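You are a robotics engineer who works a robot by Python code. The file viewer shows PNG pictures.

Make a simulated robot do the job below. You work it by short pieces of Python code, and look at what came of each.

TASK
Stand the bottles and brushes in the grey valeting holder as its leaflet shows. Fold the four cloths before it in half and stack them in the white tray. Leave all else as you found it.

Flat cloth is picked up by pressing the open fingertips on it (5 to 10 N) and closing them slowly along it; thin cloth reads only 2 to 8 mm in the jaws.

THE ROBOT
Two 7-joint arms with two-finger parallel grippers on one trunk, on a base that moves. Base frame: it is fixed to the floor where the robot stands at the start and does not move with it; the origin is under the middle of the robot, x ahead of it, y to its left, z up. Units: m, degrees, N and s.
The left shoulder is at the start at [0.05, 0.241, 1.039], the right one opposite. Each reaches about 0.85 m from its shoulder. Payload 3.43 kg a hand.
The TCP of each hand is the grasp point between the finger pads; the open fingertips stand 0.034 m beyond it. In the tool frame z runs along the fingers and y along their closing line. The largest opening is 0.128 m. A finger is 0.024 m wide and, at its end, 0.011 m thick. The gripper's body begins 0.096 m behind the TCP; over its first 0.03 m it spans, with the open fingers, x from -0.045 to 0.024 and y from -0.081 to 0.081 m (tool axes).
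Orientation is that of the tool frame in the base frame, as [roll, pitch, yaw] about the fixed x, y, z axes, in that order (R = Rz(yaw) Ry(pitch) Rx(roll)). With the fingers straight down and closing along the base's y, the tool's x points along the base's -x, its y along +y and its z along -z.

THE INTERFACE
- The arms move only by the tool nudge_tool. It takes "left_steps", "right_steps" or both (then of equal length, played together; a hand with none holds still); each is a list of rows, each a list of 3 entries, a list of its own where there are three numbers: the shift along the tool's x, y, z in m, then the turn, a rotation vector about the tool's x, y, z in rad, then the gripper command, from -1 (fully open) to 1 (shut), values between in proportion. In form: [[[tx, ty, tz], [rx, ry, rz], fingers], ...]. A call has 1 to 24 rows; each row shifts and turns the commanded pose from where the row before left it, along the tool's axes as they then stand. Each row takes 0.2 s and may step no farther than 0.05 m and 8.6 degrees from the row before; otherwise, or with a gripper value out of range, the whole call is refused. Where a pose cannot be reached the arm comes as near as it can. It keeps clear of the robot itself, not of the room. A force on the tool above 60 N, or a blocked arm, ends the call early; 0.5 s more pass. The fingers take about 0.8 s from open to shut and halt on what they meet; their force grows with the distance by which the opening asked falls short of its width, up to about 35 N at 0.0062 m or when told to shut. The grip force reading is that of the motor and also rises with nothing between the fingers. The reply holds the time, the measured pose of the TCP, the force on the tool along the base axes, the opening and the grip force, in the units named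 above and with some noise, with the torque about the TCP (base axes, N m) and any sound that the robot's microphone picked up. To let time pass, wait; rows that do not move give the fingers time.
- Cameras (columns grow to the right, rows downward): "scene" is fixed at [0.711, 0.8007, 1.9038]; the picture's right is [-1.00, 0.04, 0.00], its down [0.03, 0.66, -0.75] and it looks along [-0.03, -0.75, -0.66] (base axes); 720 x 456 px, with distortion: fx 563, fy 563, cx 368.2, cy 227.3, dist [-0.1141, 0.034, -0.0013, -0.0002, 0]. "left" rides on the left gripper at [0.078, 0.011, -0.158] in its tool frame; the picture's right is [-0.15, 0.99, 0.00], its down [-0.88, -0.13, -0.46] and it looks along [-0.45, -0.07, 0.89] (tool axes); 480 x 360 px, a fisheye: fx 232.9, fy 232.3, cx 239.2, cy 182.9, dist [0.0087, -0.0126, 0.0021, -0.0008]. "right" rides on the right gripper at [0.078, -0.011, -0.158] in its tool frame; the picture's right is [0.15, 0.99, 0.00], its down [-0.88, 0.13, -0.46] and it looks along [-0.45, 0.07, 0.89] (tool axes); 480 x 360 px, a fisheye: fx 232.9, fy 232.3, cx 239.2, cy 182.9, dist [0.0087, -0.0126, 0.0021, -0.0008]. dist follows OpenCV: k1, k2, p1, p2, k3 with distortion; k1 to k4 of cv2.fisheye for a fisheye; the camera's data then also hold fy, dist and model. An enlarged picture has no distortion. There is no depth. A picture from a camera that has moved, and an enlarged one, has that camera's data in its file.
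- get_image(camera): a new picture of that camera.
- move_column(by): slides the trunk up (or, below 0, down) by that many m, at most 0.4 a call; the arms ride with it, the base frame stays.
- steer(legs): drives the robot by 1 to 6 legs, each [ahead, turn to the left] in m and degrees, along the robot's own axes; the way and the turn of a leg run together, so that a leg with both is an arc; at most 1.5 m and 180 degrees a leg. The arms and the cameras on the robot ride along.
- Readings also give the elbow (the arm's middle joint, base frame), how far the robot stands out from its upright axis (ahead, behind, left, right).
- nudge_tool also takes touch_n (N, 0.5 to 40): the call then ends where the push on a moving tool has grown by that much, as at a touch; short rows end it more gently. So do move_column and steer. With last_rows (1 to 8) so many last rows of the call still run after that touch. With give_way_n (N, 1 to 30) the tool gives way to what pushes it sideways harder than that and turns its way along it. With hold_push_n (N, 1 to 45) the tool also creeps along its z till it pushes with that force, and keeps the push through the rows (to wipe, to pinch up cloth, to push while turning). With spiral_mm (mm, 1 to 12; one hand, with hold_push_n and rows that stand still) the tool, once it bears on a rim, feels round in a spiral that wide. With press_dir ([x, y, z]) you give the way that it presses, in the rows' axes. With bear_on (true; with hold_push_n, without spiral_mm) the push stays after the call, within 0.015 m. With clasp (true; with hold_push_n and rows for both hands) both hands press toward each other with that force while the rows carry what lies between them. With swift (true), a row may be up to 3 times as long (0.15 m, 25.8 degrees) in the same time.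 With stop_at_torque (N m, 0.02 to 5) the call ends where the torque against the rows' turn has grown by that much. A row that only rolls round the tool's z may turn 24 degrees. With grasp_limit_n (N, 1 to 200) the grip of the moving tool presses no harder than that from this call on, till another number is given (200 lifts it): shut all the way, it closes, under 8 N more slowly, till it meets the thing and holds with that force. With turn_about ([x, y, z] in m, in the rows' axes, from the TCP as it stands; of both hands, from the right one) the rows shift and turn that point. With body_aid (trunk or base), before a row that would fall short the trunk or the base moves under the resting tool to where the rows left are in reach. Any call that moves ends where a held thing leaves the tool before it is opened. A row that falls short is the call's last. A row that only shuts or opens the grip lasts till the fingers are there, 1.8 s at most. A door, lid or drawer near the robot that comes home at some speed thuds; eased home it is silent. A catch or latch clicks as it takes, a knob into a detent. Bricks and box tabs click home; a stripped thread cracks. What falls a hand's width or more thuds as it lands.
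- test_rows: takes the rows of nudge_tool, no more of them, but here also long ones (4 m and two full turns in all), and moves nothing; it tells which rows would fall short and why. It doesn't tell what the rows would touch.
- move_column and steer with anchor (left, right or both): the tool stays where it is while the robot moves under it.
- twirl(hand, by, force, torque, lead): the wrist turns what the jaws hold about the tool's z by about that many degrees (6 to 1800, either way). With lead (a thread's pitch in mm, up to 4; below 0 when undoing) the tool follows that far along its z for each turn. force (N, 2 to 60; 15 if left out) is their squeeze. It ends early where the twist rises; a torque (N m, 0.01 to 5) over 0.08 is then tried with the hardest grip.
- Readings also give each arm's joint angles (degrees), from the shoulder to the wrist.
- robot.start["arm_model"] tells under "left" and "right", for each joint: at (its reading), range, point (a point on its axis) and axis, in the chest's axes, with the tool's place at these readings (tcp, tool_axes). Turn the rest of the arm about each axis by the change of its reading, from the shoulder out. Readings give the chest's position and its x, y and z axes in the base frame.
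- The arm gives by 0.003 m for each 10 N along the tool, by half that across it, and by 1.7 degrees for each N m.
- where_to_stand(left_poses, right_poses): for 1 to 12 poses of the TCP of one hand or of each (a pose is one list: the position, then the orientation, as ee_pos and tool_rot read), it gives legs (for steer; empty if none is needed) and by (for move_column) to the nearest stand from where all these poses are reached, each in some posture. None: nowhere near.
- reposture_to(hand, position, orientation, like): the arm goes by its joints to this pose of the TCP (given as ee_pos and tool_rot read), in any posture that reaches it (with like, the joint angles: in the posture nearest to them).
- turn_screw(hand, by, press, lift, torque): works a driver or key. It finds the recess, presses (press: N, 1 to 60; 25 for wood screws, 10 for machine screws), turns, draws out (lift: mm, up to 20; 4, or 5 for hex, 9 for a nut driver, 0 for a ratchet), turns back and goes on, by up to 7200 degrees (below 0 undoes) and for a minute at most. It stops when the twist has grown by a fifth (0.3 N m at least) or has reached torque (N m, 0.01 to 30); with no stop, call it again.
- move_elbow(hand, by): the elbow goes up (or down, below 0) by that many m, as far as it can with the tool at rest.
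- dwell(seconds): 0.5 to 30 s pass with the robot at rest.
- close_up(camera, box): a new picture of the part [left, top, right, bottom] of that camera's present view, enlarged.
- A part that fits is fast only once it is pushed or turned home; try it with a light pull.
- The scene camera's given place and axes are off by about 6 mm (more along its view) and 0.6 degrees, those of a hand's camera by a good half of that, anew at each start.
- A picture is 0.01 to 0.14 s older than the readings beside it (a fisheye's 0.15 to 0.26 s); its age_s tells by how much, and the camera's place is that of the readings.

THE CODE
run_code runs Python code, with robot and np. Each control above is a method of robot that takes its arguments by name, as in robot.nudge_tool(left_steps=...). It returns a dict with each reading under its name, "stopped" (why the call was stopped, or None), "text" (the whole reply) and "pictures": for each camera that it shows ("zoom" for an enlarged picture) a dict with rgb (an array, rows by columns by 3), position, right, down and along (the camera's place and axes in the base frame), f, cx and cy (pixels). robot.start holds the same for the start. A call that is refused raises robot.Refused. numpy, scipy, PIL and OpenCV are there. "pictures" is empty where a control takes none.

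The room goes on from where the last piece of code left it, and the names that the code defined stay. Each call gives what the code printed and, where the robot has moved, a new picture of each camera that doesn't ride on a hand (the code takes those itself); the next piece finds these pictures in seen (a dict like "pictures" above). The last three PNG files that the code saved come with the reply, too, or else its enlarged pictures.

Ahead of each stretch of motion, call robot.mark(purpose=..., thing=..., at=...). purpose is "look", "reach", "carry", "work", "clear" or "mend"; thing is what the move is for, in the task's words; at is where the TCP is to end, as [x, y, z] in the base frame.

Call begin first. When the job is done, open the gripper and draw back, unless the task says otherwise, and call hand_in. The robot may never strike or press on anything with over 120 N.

Request:
begin()

```text
The code runs in /workdir/runs/start0.
clock: 0.0
left_ee_pos: [0.4824, 0.1616, 1.104]
left_tool_rot: [180.0, 0.1, -179.9]
left_contact_force: [0.0, 0.0, 0.0]
left_moment: [0.0, 0.0, 0.0]
left_opening: 0.128
left_gripper_force: 0.1
left_joint angles: [143.2, 18.5, -125.3, 66.3, -40.3, 100.2, -143.7]
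left_elbow: [0.238, 0.324, 1.271]
right_ee_pos: [0.3143, -0.2003, 1.1382]
right_tool_rot: [179.9, 0.0, 179.9]
right_contact_force: [0.0, 0.0, 0.0]
right_moment: [0.0, 0.0, 0.0]
right_opening: 0.128
right_gripper_force: 0.1
right_joint angles: [159.9, 39.8, -114.5, 98.4, -36.0, 107.0, -124.7]
right_elbow: [0.144, -0.425, 1.27]
trunk travel left (down, up): [-0.21, 0.191]
robot x, y, heading: [-0.0023, 0.0029, 0.0]
stands out: [0.53, 0.28, 0.4, 0.5]
chest position: [0.0, -0.0, 1.0387]
chest axes: [[1.0, 0.0, 0.0], [0.0, 1.0, 0.0], [0.0, 0.0, 1.0]]
at 0 s; pictures: scene
```

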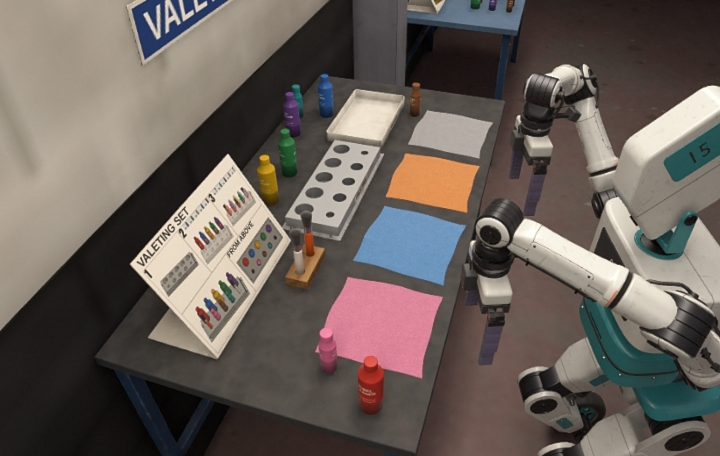

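```python
import numpy as np, cv2
from PIL import Image
print(robot.start.keys())
print(robot.start['text'] if 'text' in robot.start else '')
print(robot.start['arm_model'])
def save(img,name):
    Image.fromarray(np.asarray(img).astype(np.uint8)).save(name)
r=robot.close_up(camera='scene',box=[120,145,300,365])
z=r['pictures']['zoom']
print({k:(v if k!='rgb' else v.shape) for k,v in z.items()})
save(z['rgb'],'leaf.png')
l=robot.get_image(camera='left')['pictures']['left']
rr=robot.get_image(camera='right')['pictures']['right']
print({k:(v if k!='rgb' else v.shape) for k,v in l.items()})
save(l['rgb'],'l.png');save(rr['rgb'],'r.png')
```

```text
dict_keys(['stopped', 'text', 'clock', 'left_ee_pos', 'left_tool_rot', 'left_contact_force', 'left_moment', 'left_opening', 'left_gripper_force', 'left_joint angles', 'left_elbow', 'right_ee_pos', 'right_tool_rot', 'right_contact_force', 'right_moment', 'right_opening', 'right_gripper_force', 'right_joint angles', 'right_elbow', 'trunk travel left (down, up)', 'robot x, y, heading', 'stands out', 'chest position', 'chest axes', 'pictures', 'arm_model'])
clock: 0.0
left_ee_pos: [0.4824, 0.1616, 1.104]
left_tool_rot: [180.0, 0.1, -179.9]
left_contact_force: [0.0, 0.0, 0.0]
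left_moment: [0.0, 0.0, 0.0]
left_opening: 0.128
left_gripper_force: 0.1
left_joint angles: [143.2, 18.5, -125.3, 66.3, -40.3, 100.2, -143.7]
left_elbow: [0.238, 0.324, 1.271]
right_ee_pos: [0.3143, -0.2003, 1.1382]
right_tool_rot: [179.9, 0.0, 179.9]
right_contact_force: [0.0, 0.0, 0.0]
right_moment: [0.0, 0.0, 0.0]
right_opening: 0.128
right_gripper_force: 0.1
right_joint angles: [159.9, 39.8, -114.5, 98.4, -36.0, 107.0, -124.7]
right_elbow: [0.144, -0.425, 1.27]
trunk travel left (down, up): [-0.21, 0.191]
robot x, y, heading: [-0.0023, 0.0029, 0.0]
stands out: [0.53, 0.28, 0.4, 0.5]
chest position: [0.0, -0.0, 1.0387]
chest axes: [[1.0, 0.0, 0.0], [0.0, 1.0, 0.0], [0.0, 0.0, 1.0]]
{'left': {'at': [143.21, 18.49, -125.28, 66.28, -40.29, 100.21, -143.67], 'range': [[-66.0, 170.0], [-23.0, 147.0], [-147.0, 147.0], [2.0, 144.0], [-164.0, 164.0], [-115.0, 115.0], [-172.0, 172.0]], 'point': [[0.05, 0.1768, 0.0], [0.05, 0.2412, 0.0], [0.1028, 0.2706, 0.0706], [0.2384, 0.324, 0.2327], [0.32, 0.2802, 0.2649], [0.482, 0.1616, 0.3013], [0.4821, 0.1616, 0.2463]], 'axis': [[0.0, -1.0, 0.0], [-0.8009, 0.0, 0.5988], [-0.5679, -0.3171, -0.7595], [0.5442, 0.5477, -0.6355], [-0.7938, 0.5813, -0.1787], [0.5907, 0.8069, 0.0009], [-0.0018, 0.0002, 1.0]], 'slides': [False, False, False, False, False, False, False], 'tcp': [0.4824, 0.1616, 0.0653], 'tool_axes': [[-1.0, -0.0023, -0.0018], [-0.0023, 1.0, -0.0002], [0.0018, -0.0002, -1.0]]}, 'right': {'at': [159.87, 39.78, -114.51, 98.38, -36.0, 107.04, -124.68], 'range': [[-66.0, 170.0], [-23.0, 147.0], [-147.0, 147.0], [2.0, 144.0], [-164.0, 164.0], [-115.0, 115.0], [-172.0, 172.0]], 'point': [[0.05, -0.1767, 0.0], [0.05, -0.2411, 0.0], [0.0746, -0.3006, 0.0671], [0.1438, -0.4255, 0.2318], [0.2031, -0.3608, 0.2755], [0.3142, -0.2006, 0.3355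], [0.3143, -0.2005, 0.2805]], 'axis': [[0.0, -1.0, 0.0], [0.9389, 0.0, -0.3441], [0.2645, -0.6398, 0.7216], [-0.763, 0.3189, 0.5623], [0.545, 0.7851, 0.2943], [-0.8216, 0.5701, 0.0006], [0.0003, 0.0015, -1.0]], 'slides': [False, False, False, False, False, False, False], 'tcp': [0.3143, -0.2003, 0.0995], 'tool_axes': [[-1.0, 0.0013, -0.0003], [0.0013, 1.0, 0.0015], [0.0003, 0.0015, -1.0]]}}
{'position': array([0.711 , 0.8007, 1.9038]), 'right': array([-0.9991,  0.0414,  0.    ]), 'down': array([ 0.0275,  0.6643, -0.747 ]), 'along': array([-0.0309, -0.7463, -0.6649]), 'f': 1136.3, 'cx': 686.7, 'cy': 169.8, 'age_s': 0.044, 'rgb': (456, 720, 3)}
{'position': array([0.4038, 0.1741, 1.2621]), 'right': array([ 1.432e-01,  9.897e-01, -9.000e-04]), 'down': array([ 0.8807, -0.1269,  0.4565]), 'along': array([ 0.4516, -0.0662, -0.8898]), 'f': 232.9, 'cx': 239.2, 'cy': 182.9, 'fy': 232.3, 'dist': array([ 0.0087, -0.0126,  0.0021, -0.0008]), 'model': 'fisheye', 'age_s': 0.253, 'rgb': (360, 480, 3)}
at 0 s; pictures: leaf.png, l.png, r.png
```

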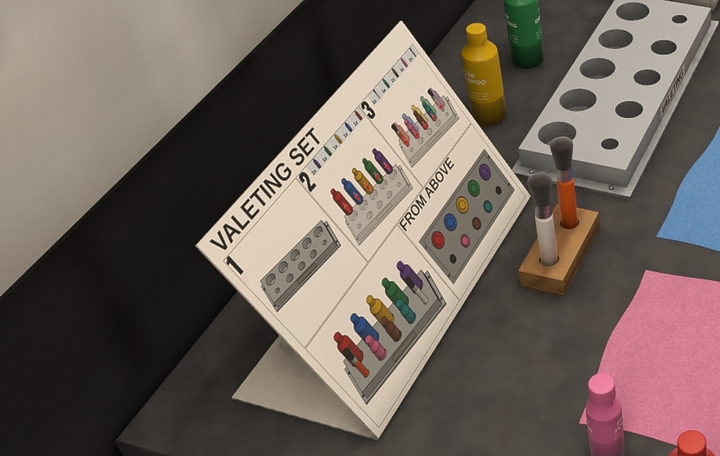

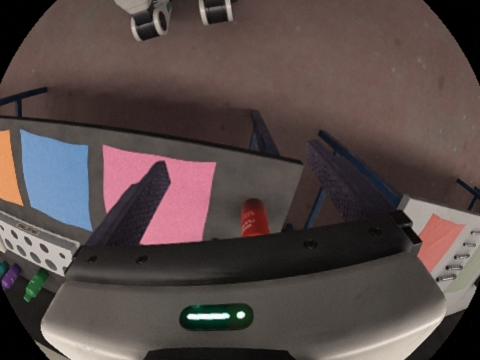

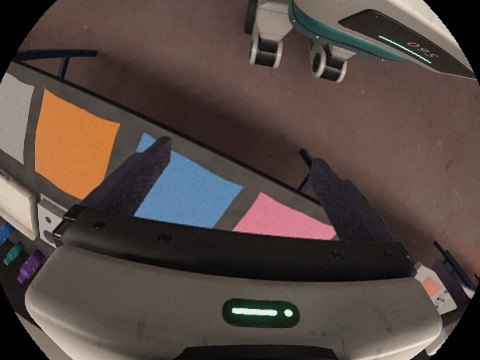

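```python
def zoom(box,cam='scene'):
    return robot.close_up(camera=cam,box=box)['pictures']['zoom']
Z1=zoom([190,150,300,230]); Z2=zoom([195,210,305,290]); Z3=zoom([160,260,280,340])
for i,z in enumerate([Z1,Z2,Z3]):
    print(z['f'],z['cx'],z['cy'],z['rgb'].shape)
    save(cv2.resize(z['rgb'],None,fx=1.5,fy=1.5,interpolation=cv2.INTER_CUBIC),f'z{i}.png')
```

```text
3169.6 1060.4 440.5 (456, 720, 3)
3173.1 1032.4 98.1 (456, 720, 3)
3122.1 1194.4 -182.2 (456, 720, 3)
at 0 s; pictures: z0.png, z1.png, z2.png
```

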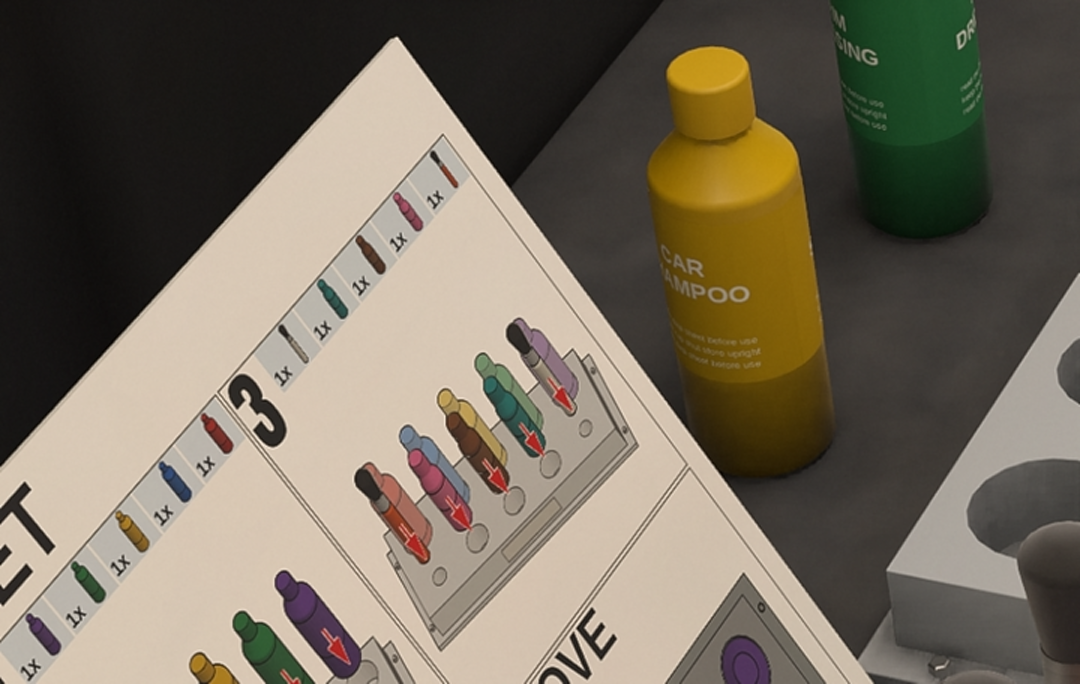

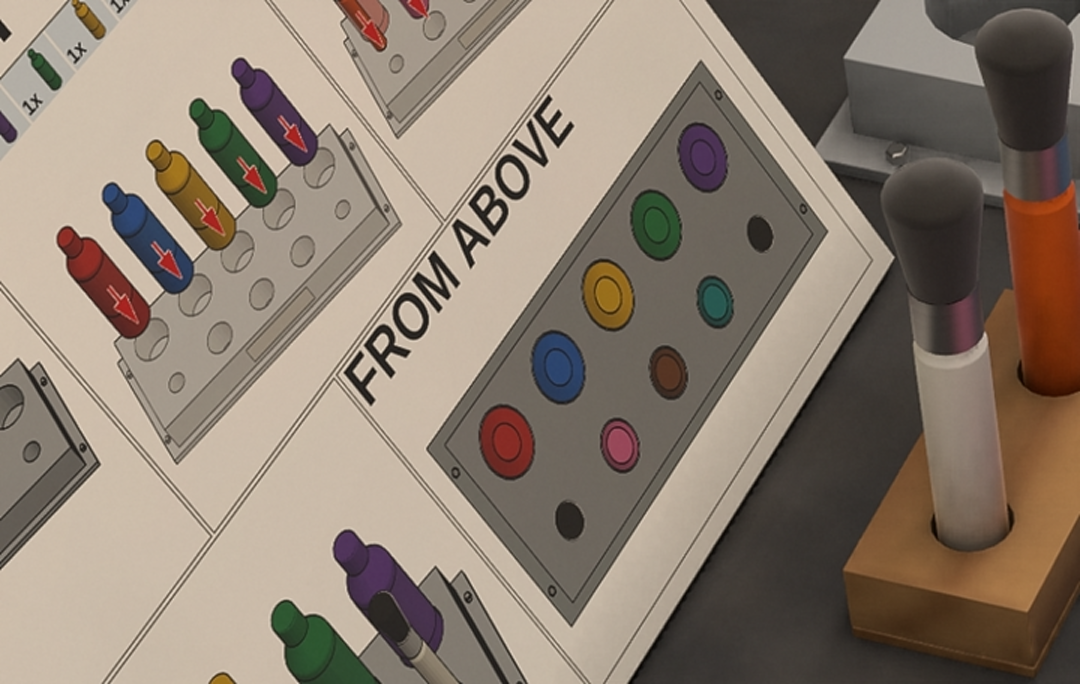

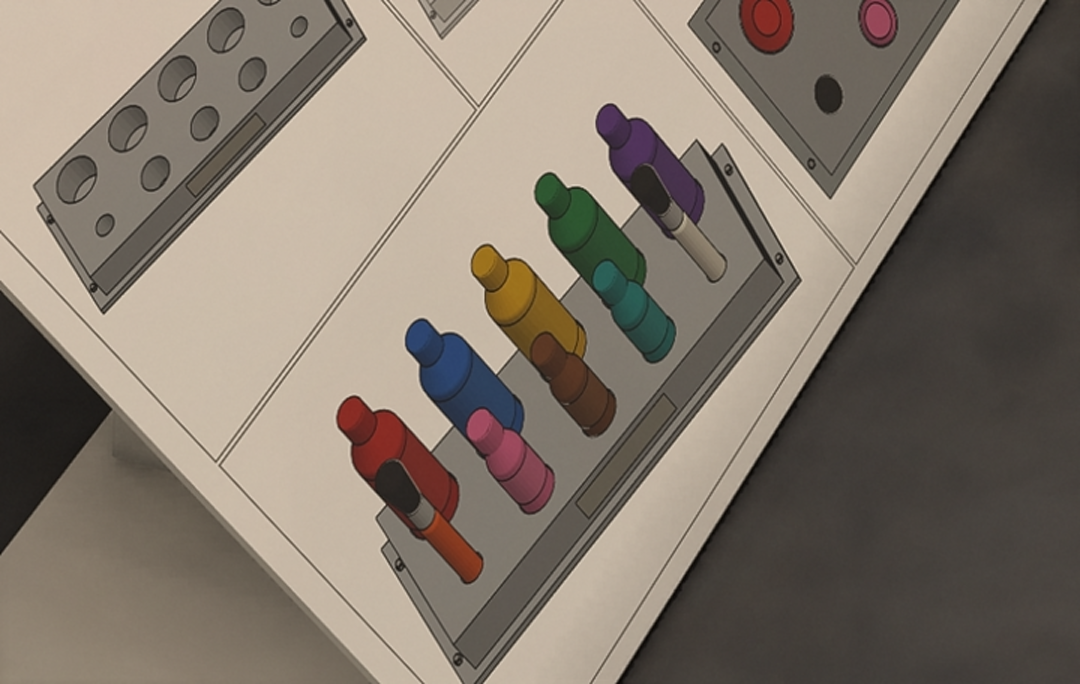

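```python
ZA=zoom([240,60,440,190]); ZB=zoom([260,130,420,250]); ZC=zoom([290,300,470,440])
for i,z in enumerate([ZA,ZB,ZC]):
    print(z['f'],z['cx'],z['cy'],z['rgb'].shape)
    save(cv2.resize(z['rgb'],None,fx=2,fy=2,interpolation=cv2.INTER_CUBIC),f'z{i}.png')
```

```text
1940.9 459.0 585.0 (456, 720, 3)
2127.7 467.5 370.2 (456, 720, 3)
1778.9 321.7 -230.4 (456, 720, 3)
at 0 s; pictures: z0.png, z1.png, z2.png
```

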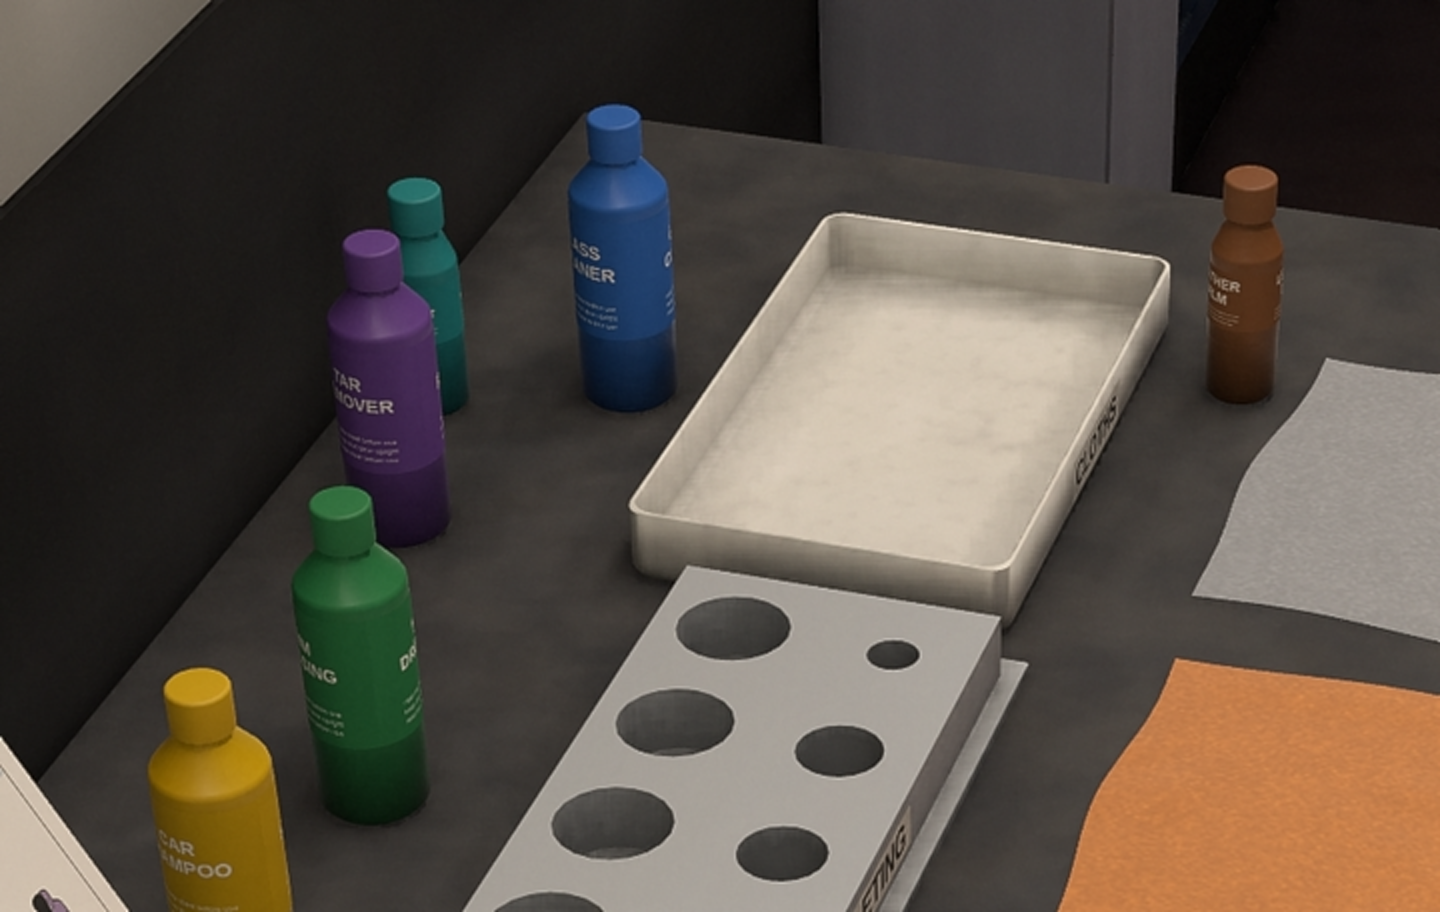

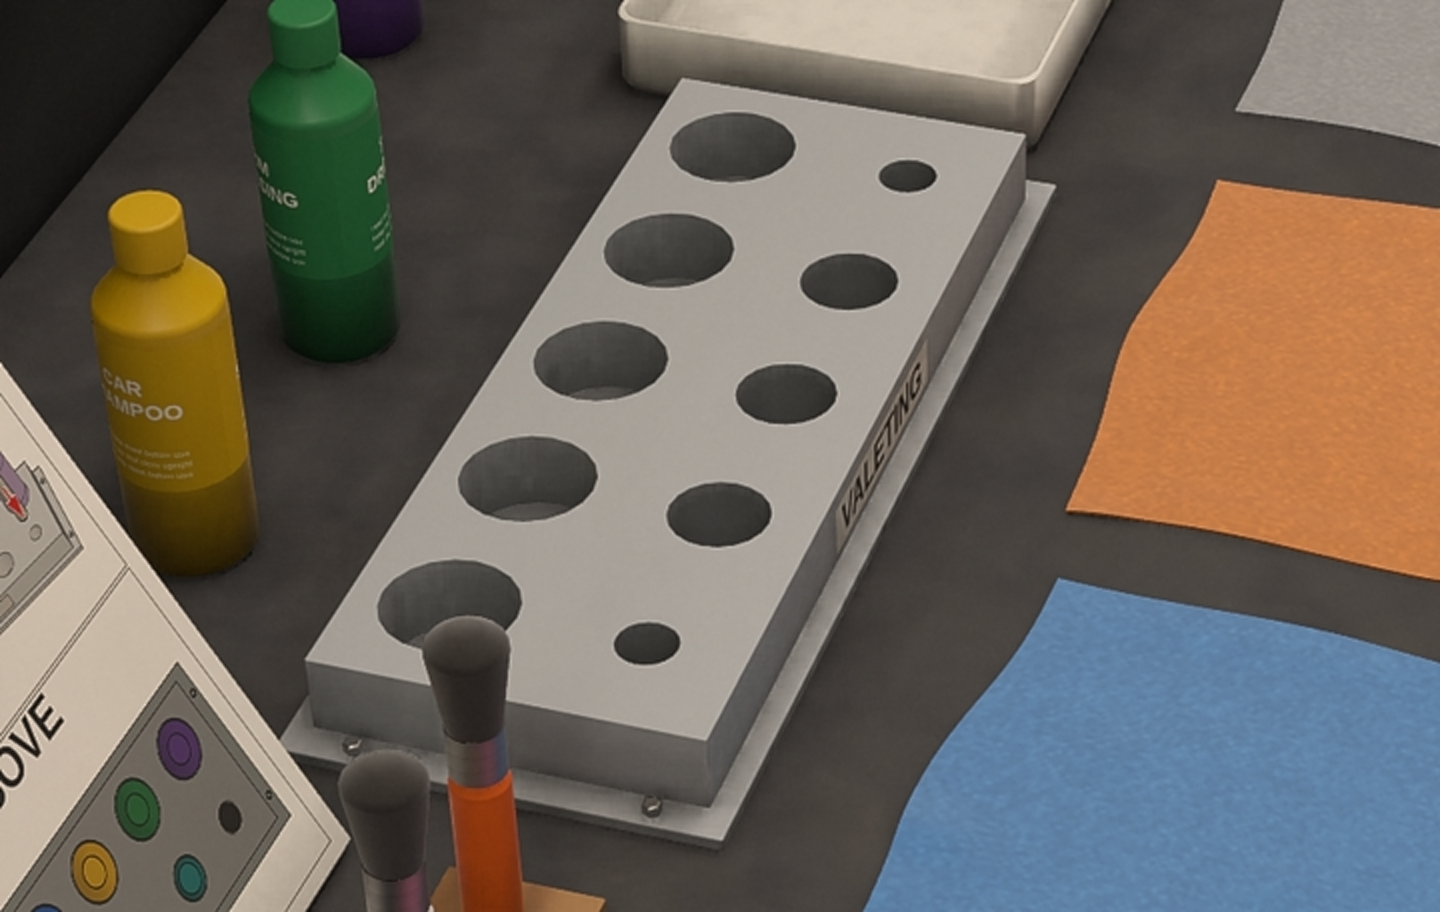

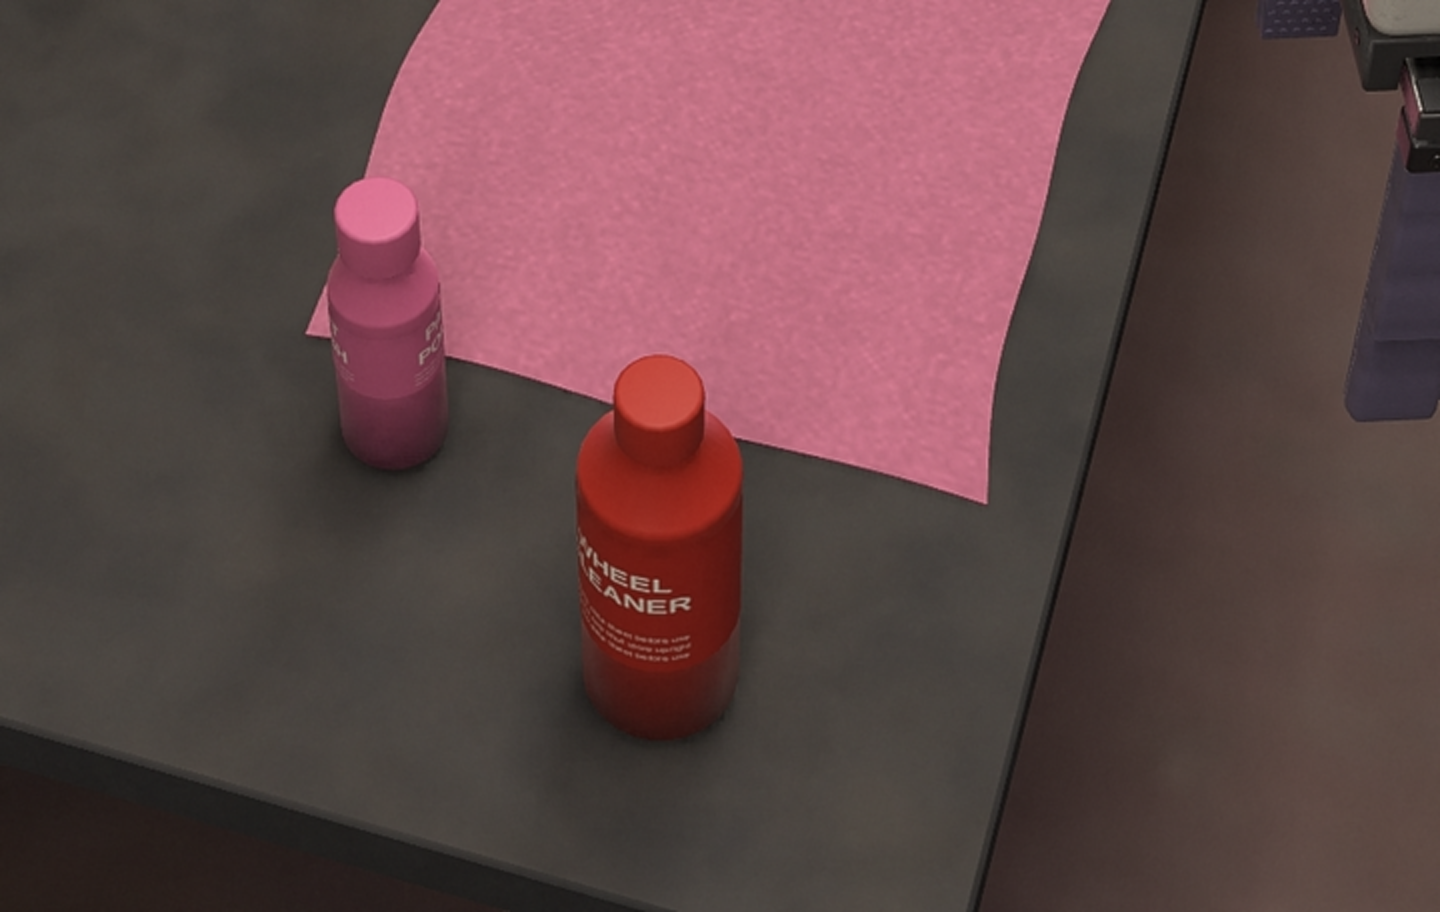

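```python
def ray(p,u,v):
    u=np.atleast_1d(np.array(u,float));v=np.atleast_1d(np.array(v,float))
    K=np.array([[p['f'],0,p['cx']],[0,p.get('fy',p['f']),p['cy']],[0,0,1.]])
    pts=np.stack([u,v],1).reshape(-1,1,2)
    if p.get('model')=='fisheye':
        n=cv2.fisheye.undistortPoints(pts,K,np.array(p['dist'],float))[:,0]
    elif p.get('dist') is not None:
        n=cv2.undistortPointsIter(pts,K,np.array(p['dist'],float),None,None,(3,50,1e-9))[:,0]
    else:
        n=np.stack([(u-p['cx'])/K[0,0],(v-p['cy'])/K[1,1]],1)
    d=n[:,:1]*np.array(p['right'])+n[:,1:]*np.array(p['down'])+np.array(p['along'])
    d/=np.linalg.norm(d,axis=1,keepdims=True)
    return d if len(d)>1 else d[0]
def proj(p,X):
    X=np.atleast_2d(np.array(X,float))-np.array(p['position'])
    c=np.stack([X@np.array(p['right']),X@np.array(p['down']),X@np.array(p['along'])],1)
    K=np.array([[p['f'],0,p['cx']],[0,p.get('fy',p['f']),p['cy']],[0,0,1.]])
    if p.get('model')=='fisheye':
        r=np.hypot(c[:,0],c[:,1]);th=np.arctan2(r,c[:,2]);k=p['dist']
        td=th*(1+k[0]*th**2+k[1]*th**4+k[2]*th**6+k[3]*th**8)
        o=np.stack([K[0,0]*td*c[:,0]/r+K[0,2],K[1,1]*td*c[:,1]/r+K[1,2]],1)
    elif p.get('dist') is not None:
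        o=cv2.projectPoints(c,np.zeros(3),np.zeros(3),K,np.array(p['dist'],float))[0][:,0]
    else:
        o=np.stack([K[0,0]*c[:,0]/c[:,2]+K[0,2],K[1,1]*c[:,1]/c[:,2]+K[1,2]],1)
    return o if len(o)>1 else o[0]
def onz(p,u,v,z):
    d=np.atleast_2d(ray(p,u,v));o=np.array(p['position'])
    X=o+d*((z-o[2])/d[:,2:3])
    return X if len(X)>1 else X[0]
def tri(obs):
    A=np.zeros((3,3));b=np.zeros(3);L=[]
    for p,u,v in obs:
        d=ray(p,u,v);M=np.eye(3)-np.outer(d,d);A+=M;b+=M@np.array(p['position']);L.append((M,np.array(p['position'])))
    X=np.linalg.solve(A,b)
    return X,[round(float(np.linalg.norm(M@(X-o))),4) for M,o in L]
np.set_printoptions(precision=4,suppress=True)
S0=robot.get_image(camera='scene')['pictures']['scene']
print({k:v for k,v in S0.items() if k!='rgb'})
L0=l;R0=rr
ZL=zoom([0,100,320,300],'left'); ZR=zoom([0,60,340,290],'right')
for i,z in enumerate([ZL,ZR]):
    print({k:(v if k!='rgb' else v.shape) for k,v in z.items()})
    save(cv2.resize(z['rgb'],None,fx=2,fy=2,interpolation=cv2.INTER_CUBIC),f'z{i}.png')
save(cv2.resize(S0['rgb'],None,fx=2,fy=2,interpolation=cv2.INTER_CUBIC),'s.png')
```

```text
{'position': array([0.711 , 0.8007, 1.9038]), 'right': array([-0.9991,  0.0414,  0.    ]), 'down': array([ 0.0275,  0.6643, -0.747 ]), 'along': array([-0.0309, -0.7463, -0.6649]), 'f': 563.0, 'cx': 368.2, 'cy': 227.3, 'fy': 563.0, 'dist': array([-0.1141,  0.034 , -0.0013, -0.0002,  0.    ]), 'model': 'radial', 'age_s': 0.044}
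{'position': array([0.4038, 0.1741, 1.2621]), 'right': array([ 0.1432,  0.9897, -0.0009]), 'down': array([ 0.8807, -0.1269,  0.4565]), 'along': array([ 0.4516, -0.0662, -0.8898]), 'f': 172.7, 'cx': 370.1, 'cy': 109.5, 'age_s': 0.253, 'rgb': (480, 480, 3)}
{'position': array([ 0.2361, -0.2124,  1.2967]), 'right': array([-0.1463,  0.9892,  0.0007]), 'down': array([0.881 , 0.13  , 0.4549]), 'along': array([ 0.4499,  0.0673, -0.8905]), 'f': 111.9, 'cx': 239.8, 'cy': 239.8, 'age_s': 0.169, 'rgb': (480, 480, 3)}
at 0 s; pictures: z0.png, z1.png, s.png
```

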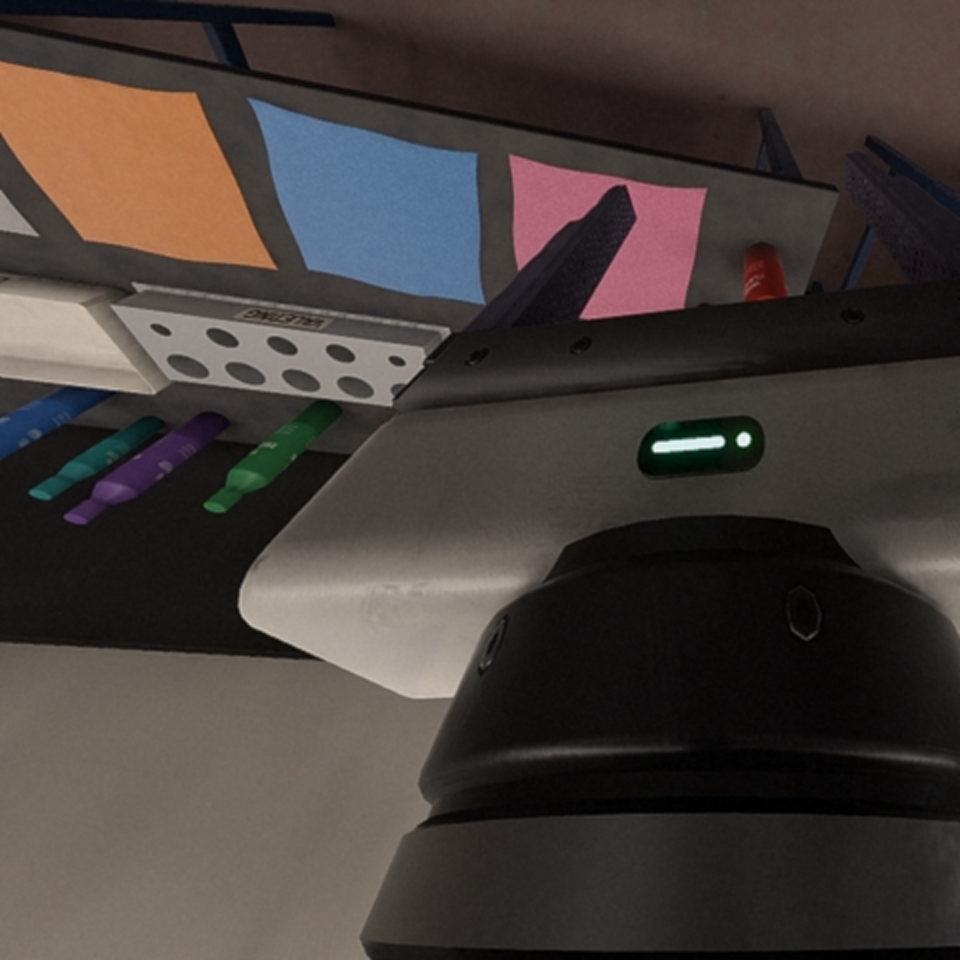

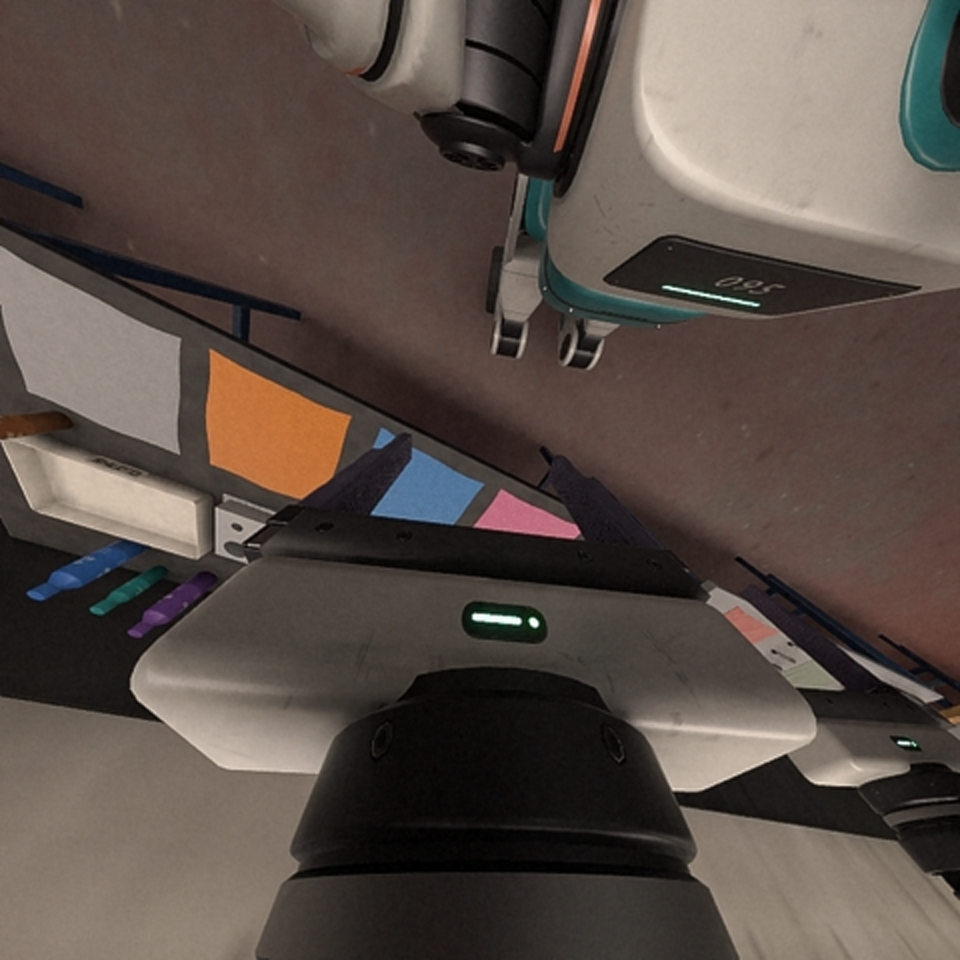

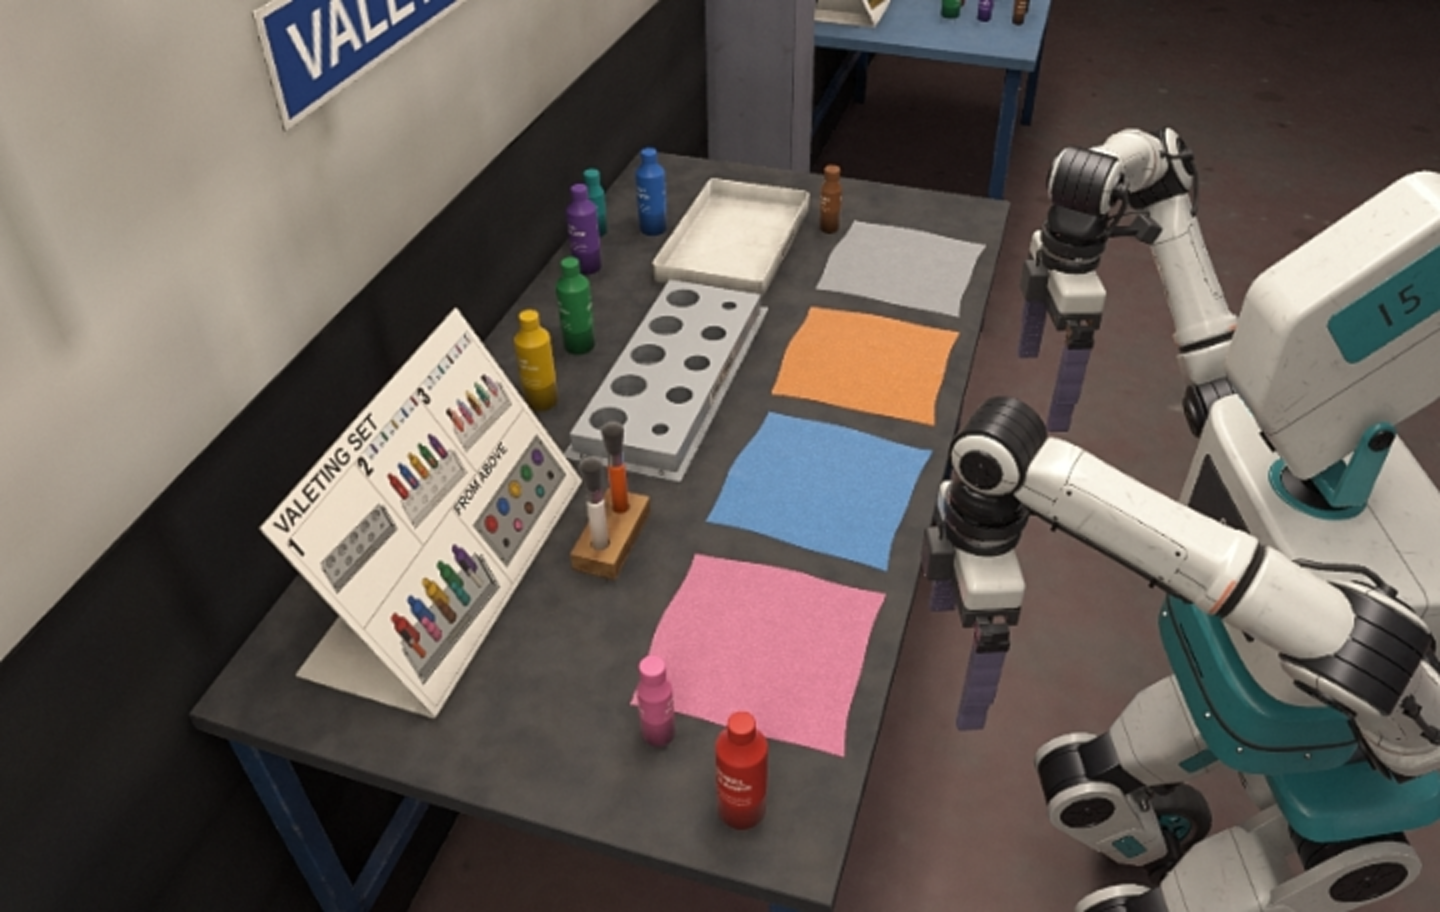

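```python
def h(p,x,y,s=2): return (p,(x+.5)/s-.5,(y+.5)/s-.5)
pts={
'pink_near_left':[h(S0,843,751),h(ZL,707,187)],
'pink_near_right':[h(S0,885,594),h(ZL,510,154),h(ZR,499,489)],
'blue_near_left':[h(S0,887,568),h(ZL,477,153),h(ZR,484,484)],
'blue_near_right':[h(S0,931,451),h(ZL,248,98),h(ZR,382,428)],
'blue_far_left':[h(S0,708,520),h(ZL,485,304)],
'blue_far_right':[h(S0,770,413),h(ZL,307,269)],
'or_near_left':[h(S0,934,423),h(ZL,197,93),h(ZR,351,416)],
'or_near_right':[h(S0,958,333),h(ZR,210,349)],
'or_far_left':[h(S0,773,391),h(ZL,277,269)],
'or_far_right':[h(S0,811,307),h(ZL,83,239),h(ZR,210,464)],
'gr_near_left':[h(S0,959,315),h(ZR,181,337)],
'gr_far_left':[h(S0,817,283),h(ZR,180,454),h(ZL,39,236)],
'table_near_left':[h(S0,835,905),h(ZL,837,188)],
'hole_f5':[h(ZB,907,175),h(ZL,161,330),h(ZR,237,527)],
'hole_f4':[h(ZB,849,281),h(ZL,222,338)],
'hole_f3':[h(ZB,786,393),h(ZL,282,345)],
'hole_f2':[h(ZB,719,514),h(ZL,340,353)],
'hole_f1':[h(ZB,646,643),h(ZL,398,361)],
'hole_b5':[h(ZB,733,147),h(ZL,187,366)],
'hole_b4':[h(ZB,669,250),h(ZL,245,373)],
'hole_b3':[h(ZB,600,360),h(ZL,301,380)],
'hole_b2':[h(ZB,527,478),h(ZL,356,387)],
'purple_top':[h(ZA,371,244),h(ZL,77,519),h(ZR,135,634)],
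'teal_top':[h(ZA,414,191),h(ZL,41,494),h(ZR,98,611)],
'green_top':[h(ZA,340,502),h(ZL,215,507)],
'blue_top':[h(ZA,614,117),h(ZR,36,596)],
}
for k,o in pts.items(): print(k,*tri(o))
```

```text
pink_near_left [0.5644 0.1054 0.842 ] [0.0011, 0.0011]
pink_near_right [ 0.4859 -0.1303  0.8359] [0.002, 0.0022, 0.0004]
blue_near_left [ 0.4775 -0.1684  0.84  ] [0.0009, 0.0017, 0.002]
blue_near_right [ 0.3798 -0.3956  0.8396] [0.0042, 0.0046, 0.0022]
blue_far_left [ 0.7052 -0.2686  0.8419] [0.0041, 0.0041]
blue_far_right [ 0.6062 -0.489   0.8441] [0.0062, 0.0062]
or_near_left [ 0.3652 -0.4575  0.8366] [0.0021, 0.0024, 0.0023]
or_near_right [ 0.2813 -0.7078  0.8187] [0.0008, 0.0008]
or_far_left [ 0.5995 -0.5361  0.8449] [0.0034, 0.0034]
or_far_right [ 0.5174 -0.7766  0.8368] [0.0075, 0.0064, 0.0015]
gr_near_left [ 0.2699 -0.7536  0.8204] [0.0016, 0.0016]
gr_far_left [ 0.5028 -0.8357  0.8384] [0.0022, 0.0034, 0.0035]
table_near_left [0.5924 0.2776 0.831 ] [0.0019, 0.0019]
hole_f5 [ 0.6576 -0.7301  0.8754] [0.0074, 0.0066, 0.0019]
hole_f4 [ 0.6838 -0.6421  0.8816] [0.0066, 0.0066]
hole_f3 [ 0.7116 -0.5708  0.8784] [0.0064, 0.0064]
hole_f2 [ 0.7392 -0.4946  0.8784] [0.0063, 0.0063]
hole_f1 [ 0.7674 -0.4168  0.879 ] [0.0054, 0.0054]
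hole_b5 [ 0.7303 -0.7457  0.8808] [0.0078, 0.0078]
hole_b4 [ 0.7582 -0.6715  0.8795] [0.0073, 0.0073]
hole_b3 [ 0.7863 -0.5969  0.8786] [0.007, 0.007]
hole_b2 [ 0.8142 -0.5201  0.8787] [0.0064, 0.0064]
purple_top [ 0.9019 -0.9194  0.9955] [0.0103, 0.0077, 0.0031]
teal_top [ 0.8899 -1.0402  0.9603] [0.0106, 0.0087, 0.0024]
green_top [ 0.8996 -0.6762  0.9979] [0.0076, 0.0076]
blue_top [ 0.7895 -1.0536  0.9886] [0.0059, 0.0059]
at 0 s; pictures: none, as the robot has not moved
```

```python
TZ=0.84
def S(x,y,z=TZ,p=None,s=2):
    return onz(*h(p or S0,x,y,s),z)
tc={'nl':S(835,905),'fl':S(191,713),'nr':S(1008,201),'fr':S(640,152)}
for k,v in tc.items(): print(k,v)
d=tc['nl']-tc['nr'];TH=-np.arctan2(d[0],d[1]);print(np.degrees(TH),np.linalg.norm(d),np.linalg.norm(tc['fl']-tc['nl']))
def T(X):
    X=np.array(X,float);c,s=np.cos(TH),np.sin(TH)
    return np.stack([c*X[...,0]+s*X[...,1],-s*X[...,0]+c*X[...,1],X[...,2]],-1)
def W(U):
    U=np.array(U,float);c,s=np.cos(TH),np.sin(TH)
    return np.stack([c*U[...,0]-s*U[...,1],s*U[...,0]+c*U[...,1],U[...,2]],-1)
for k,v in tc.items(): print(k,T(v))
for k,(x,y) in dict(pnl=(843,751),pnr=(885,594),pfl=(631,705),pfr=(695,555),bnl=(887,568),bnr=(931,451),bfl=(708,520),bfr=(770,413),onl=(934,423),onr=(958,333),ofl=(773,391),ofr=(811,307),gnl=(959,315),gnr=(985,243),gfl=(817,283),gfr=(856,222),leafL=(436,716),leafR=(582,482),leafB=(298,674),post1=(709,160),post2=(810,172)).items(): print(k,T(S(x,y)))
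for k,(x,y) in dict(a=(630,505),b=(832,212),c=(1170,260),d=(1008,572)).items(): print('tray',k,T(S(x,y,TZ+.035,ZA)))
for k,p,(x,y),hh in [('red',ZC,(659,391),.155),('pink',ZC,(376,210),.125),('yellow',ZA,(198,686),.155),('green',ZA,(340,502),.155),('purple',ZA,(371,244),.155),('teal',ZA,(414,191),.125),('blue',ZA,(614,117),.155),('brown',ZA,(1251,178),.125)]:
    print(k,T(S(x,y,TZ+hh,p)))
for k,p,(x,y) in [('red',ZC,(660,680)),('pink',ZC,(394,424)),('yellow',ZB,(192,534)),('green',ZA,(372,790)),('purple',ZA,(402,518)),('blue',ZA,(629,384)),('brown',ZA,(1240,385))]:
    print(k,'base',T(S(x,y,TZ,p)))
za=zoom([480,280,720,456]); zb=zoom([100,0,380,130],'left'); zc=zoom([200,0,480,130],'right')
for i,z in enumerate([za,zb,zc]):
    save(cv2.resize(z['rgb'],None,fx=1.5,fy=1.5,interpolation=cv2.INTER_CUBIC),f'z{i}.png')
```

```text
nl [0.5919 0.2833 0.84  ]
fl [1.3125 0.0306 0.84  ]
nr [ 0.1072 -1.1095  0.84  ]
fr [ 0.8222 -1.34    0.84  ]
-19.18844768274244 1.474698681436783 0.763569447589482
nl [0.4659 0.4621 0.84  ]
fl [1.2295 0.4603 0.84  ]
nr [ 0.4659 -1.0126  0.84  ]
fr [ 1.217  -0.9953  0.84  ]
pnl [0.4995 0.283  0.84  ]
pnr [0.5008 0.0428 0.84  ]
pfl [0.7456 0.2927 0.84  ]
pfr [0.7497 0.0477 0.84  ]
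bnl [ 0.5071 -0.0014  0.84  ]
bnr [ 0.4906 -0.2428  0.84  ]
bfl [ 0.7533 -0.0181  0.84  ]
bfr [ 0.7343 -0.2582  0.84  ]
onl [ 0.4967 -0.306   0.84  ]
onr [ 0.496  -0.5442  0.84  ]
ofl [ 0.744 -0.31   0.84 ]
ofr [ 0.7432 -0.5462  0.84  ]
gnl [ 0.5018 -0.5962  0.84  ]
gnr [ 0.4893 -0.8413  0.84  ]
gfl [ 0.751  -0.6203  0.84  ]
gfr [ 0.7306 -0.844   0.84  ]
leafL [0.953  0.3739 0.84  ]
leafR [ 0.9434 -0.0381  0.84  ]
leafB [1.1395 0.3712 0.84  ]
post1 [ 1.0695 -1.0016  0.84  ]
post2 [ 0.8604 -1.011   0.84  ]
tray a [ 1.022  -0.5482  0.875 ]
tray b [ 1.0185 -0.8638  0.875 ]
tray c [ 0.8269 -0.8653  0.875 ]
tray d [ 0.827  -0.5443  0.875 ]
red [0.5872 0.3824 0.995 ]
pink [0.7019 0.3218 0.965 ]
yellow [ 1.0725 -0.1877  0.995 ]
green [ 1.0725 -0.3345  0.995 ]
purple [ 1.1498 -0.5529  0.995 ]
teal [ 1.175  -0.6614  0.965 ]
blue [ 1.0836 -0.7111  0.995 ]
brown [ 0.7714 -0.7979  0.965 ]
red base [0.5849 0.3872 0.84  ]
pink base [0.7029 0.3189 0.84  ]
yellow base [ 1.0729 -0.187   0.84  ]
green base [ 1.0731 -0.3345  0.84  ]
purple base [ 1.1496 -0.5555  0.84  ]
blue base [ 1.0846 -0.7136  0.84  ]
brown base [ 0.7723 -0.8069  0.84  ]
at 0 s; pictures: z0.png, z1.png, z2.png
```

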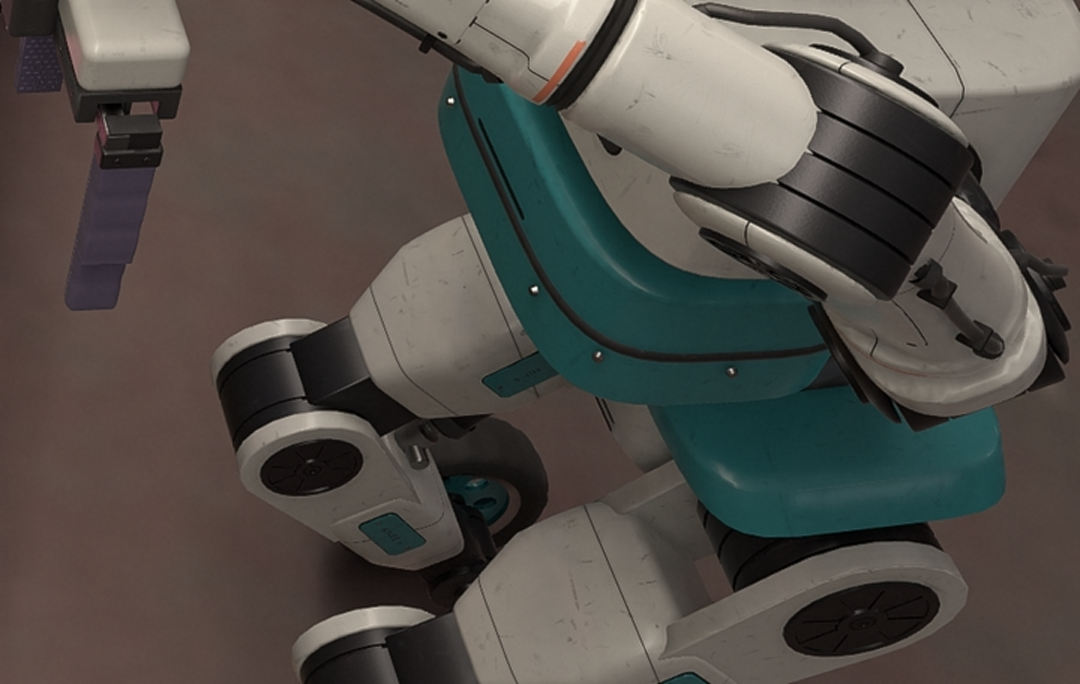

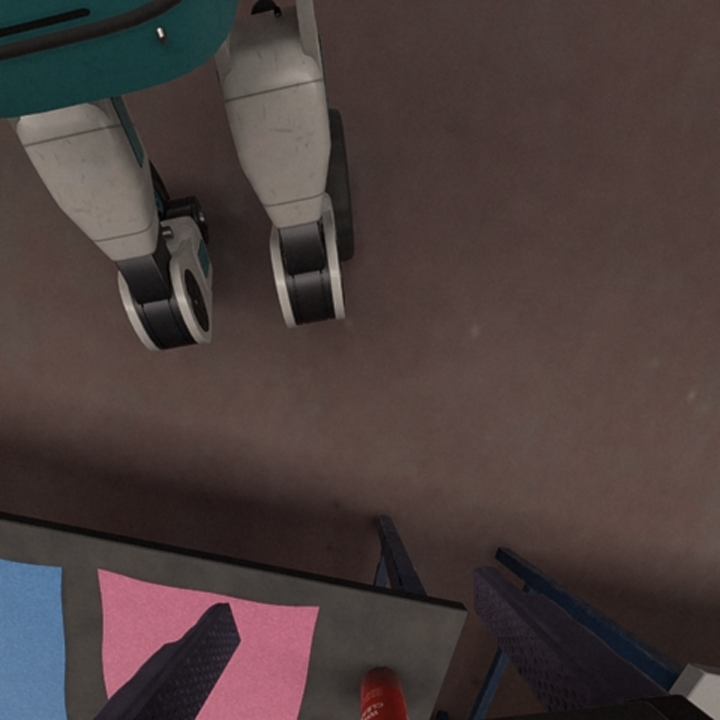

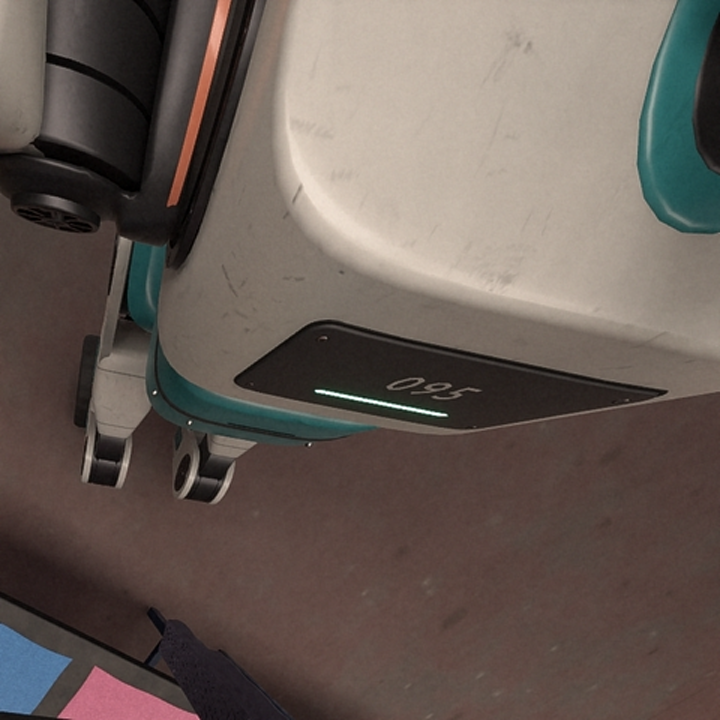

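```python
from scipy.spatial.transform import Rotation as Rot, Slerp
from scipy.optimize import least_squares
AM=robot.start['arm_model']
def fk(hand,q,allp=False):
    m=AM[hand];R=np.eye(3);t=np.zeros(3);P=[];A=[]
    for i in range(7):
        a=np.array(m['axis'][i]);a=a/np.linalg.norm(a);p=np.array(m['point'][i])
        P.append(R@p+t);A.append(R@a)
        Ri=Rot.from_rotvec(a*np.radians(q[i]-m['at'][i])).as_matrix()
        t=R@(p-Ri@p)+t;R=R@Ri
    tcp=R@np.array(m['tcp'])+t;Rt=R@np.array(m['tool_axes']).T
    return (tcp,Rt,np.array(P),np.array(A)) if allp else (tcp,Rt)
for hd in ['left','right']:
    o=fk(hd,[0,0,0,0,0,0,0],True);print(hd,o[0],'\n',o[1],'\n',o[2],'\n',o[3])
# body points
print('bolt fl', tri([h(za,534,290,1.5),h(zc,310,445,1.5)]))
print('bolt fl2', tri([h(za,534,290,1.5),h(zb,161,34,1.5)]))
print('bolt fr', tri([h(za,451,100,1.5),h(zc,189,423,1.5)]))
print('knee R', tri([h(za,240,360,1.5),h(zb,165,335,1.5),h(zc,103,480,1.5)]))
print('knee L', tri([h(za,320,655,1.5),h(zb,312,312,1.5),h(zc,203,495,1.5)]))
def Rtool(pitch,yaw,roll=0):
    # fingers point along heading yaw (table frame), pitch below horizontal; camera on top; returns world matrix
    y=np.radians(yaw)+TH;p=np.radians(pitch)
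    z=np.array([np.cos(p)*np.cos(y),np.cos(p)*np.sin(y),-np.sin(p)])
    x=np.array([np.sin(p)*np.cos(y),np.sin(p)*np.sin(y),np.cos(p)])
    return np.stack([x,np.cross(z,x),z],1)@Rot.from_euler('z',roll,degrees=True).as_matrix()
def eul(R): return Rot.from_matrix(R).as_euler('xyz',degrees=True)
def pose(U,R): return [float(a) for a in list(W(U))+list(eul(R))]
for pit in [0,20,40]:
    r=robot.where_to_stand(right_poses=[pose([1.175,-0.661,0.95],Rtool(pit,-5))])
    print(pit,r['text'])
```

```text
left [ 0.05    0.2412 -0.846 ] 
 [[-1.     -0.0003  0.    ]
 [-0.0003  1.      0.    ]
 [-0.      0.     -1.    ]] 
 [[ 0.05    0.1768  0.    ]
 [ 0.05    0.2412  0.    ]
 [ 0.05    0.2411 -0.0929]
 [ 0.07    0.2411 -0.31  ]
 [ 0.05    0.2412 -0.406 ]
 [ 0.0501  0.2411 -0.61  ]
 [ 0.0501  0.2411 -0.665 ]] 
 [[ 0.     -1.      0.    ]
 [ 1.      0.      0.0001]
 [-0.0001  0.      1.    ]
 [ 0.0001 -1.     -0.    ]
 [-0.0001  0.      1.    ]
 [ 0.0002 -1.     -0.    ]
 [-0.     -0.      1.    ]]
right [ 0.0499 -0.2412 -0.846 ] 
 [[-1.     -0.0001 -0.    ]
 [-0.0001  1.     -0.0001]
 [ 0.     -0.0001 -1.    ]] 
 [[ 0.05   -0.1767  0.    ]
 [ 0.05   -0.2411  0.    ]
 [ 0.05   -0.2411 -0.093 ]
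 [ 0.07   -0.2411 -0.3101]
 [ 0.05   -0.241  -0.406 ]
 [ 0.05   -0.2411 -0.61  ]
 [ 0.0499 -0.2411 -0.665 ]] 
 [[ 0.     -1.      0.    ]
 [-1.      0.     -0.    ]
 [ 0.      0.0001 -1.    ]
 [ 0.     -1.      0.    ]
 [ 0.0001 -0.     -1.    ]
 [ 0.0001 -1.      0.0001]
 [-0.     -0.0001 -1.    ]]
bolt fl (array([0.1356, 0.0795, 0.8393]), [0.0025, 0.0025])
bolt fl2 (array([0.1355, 0.0756, 0.8332]), [0.0003, 0.0003])
bolt fr (array([ 0.1355, -0.0763,  0.837 ]), [0.0023, 0.0023])
knee R (array([ 0.1907, -0.1296,  0.4383]), [0.0046, 0.005, 0.0071])
knee L (array([0.1924, 0.1234, 0.4378]), [0.0073, 0.009, 0.0134])
code7:31: UserWarning: Gimbal lock detected. Setting third angle to zero since it is not possible to uniquely determine all angles.
  r=robot.where_to_stand(right_poses=[pose([1.175,-0.661,0.95],Rtool(pit,-5))])
0 legs: [[0.0, -81.9], [0.5303, 0.0], [0.0, 111.9]]
by: 0.0
20 legs: [[0.0, -81.9], [0.5303, 0.0], [0.0, 111.9]]
by: 0.0
40 legs: [[0.0, -82.9], [0.6047, 0.0], [0.0, 142.9]]
by: 0.0
at 0 s; pictures: scene
```

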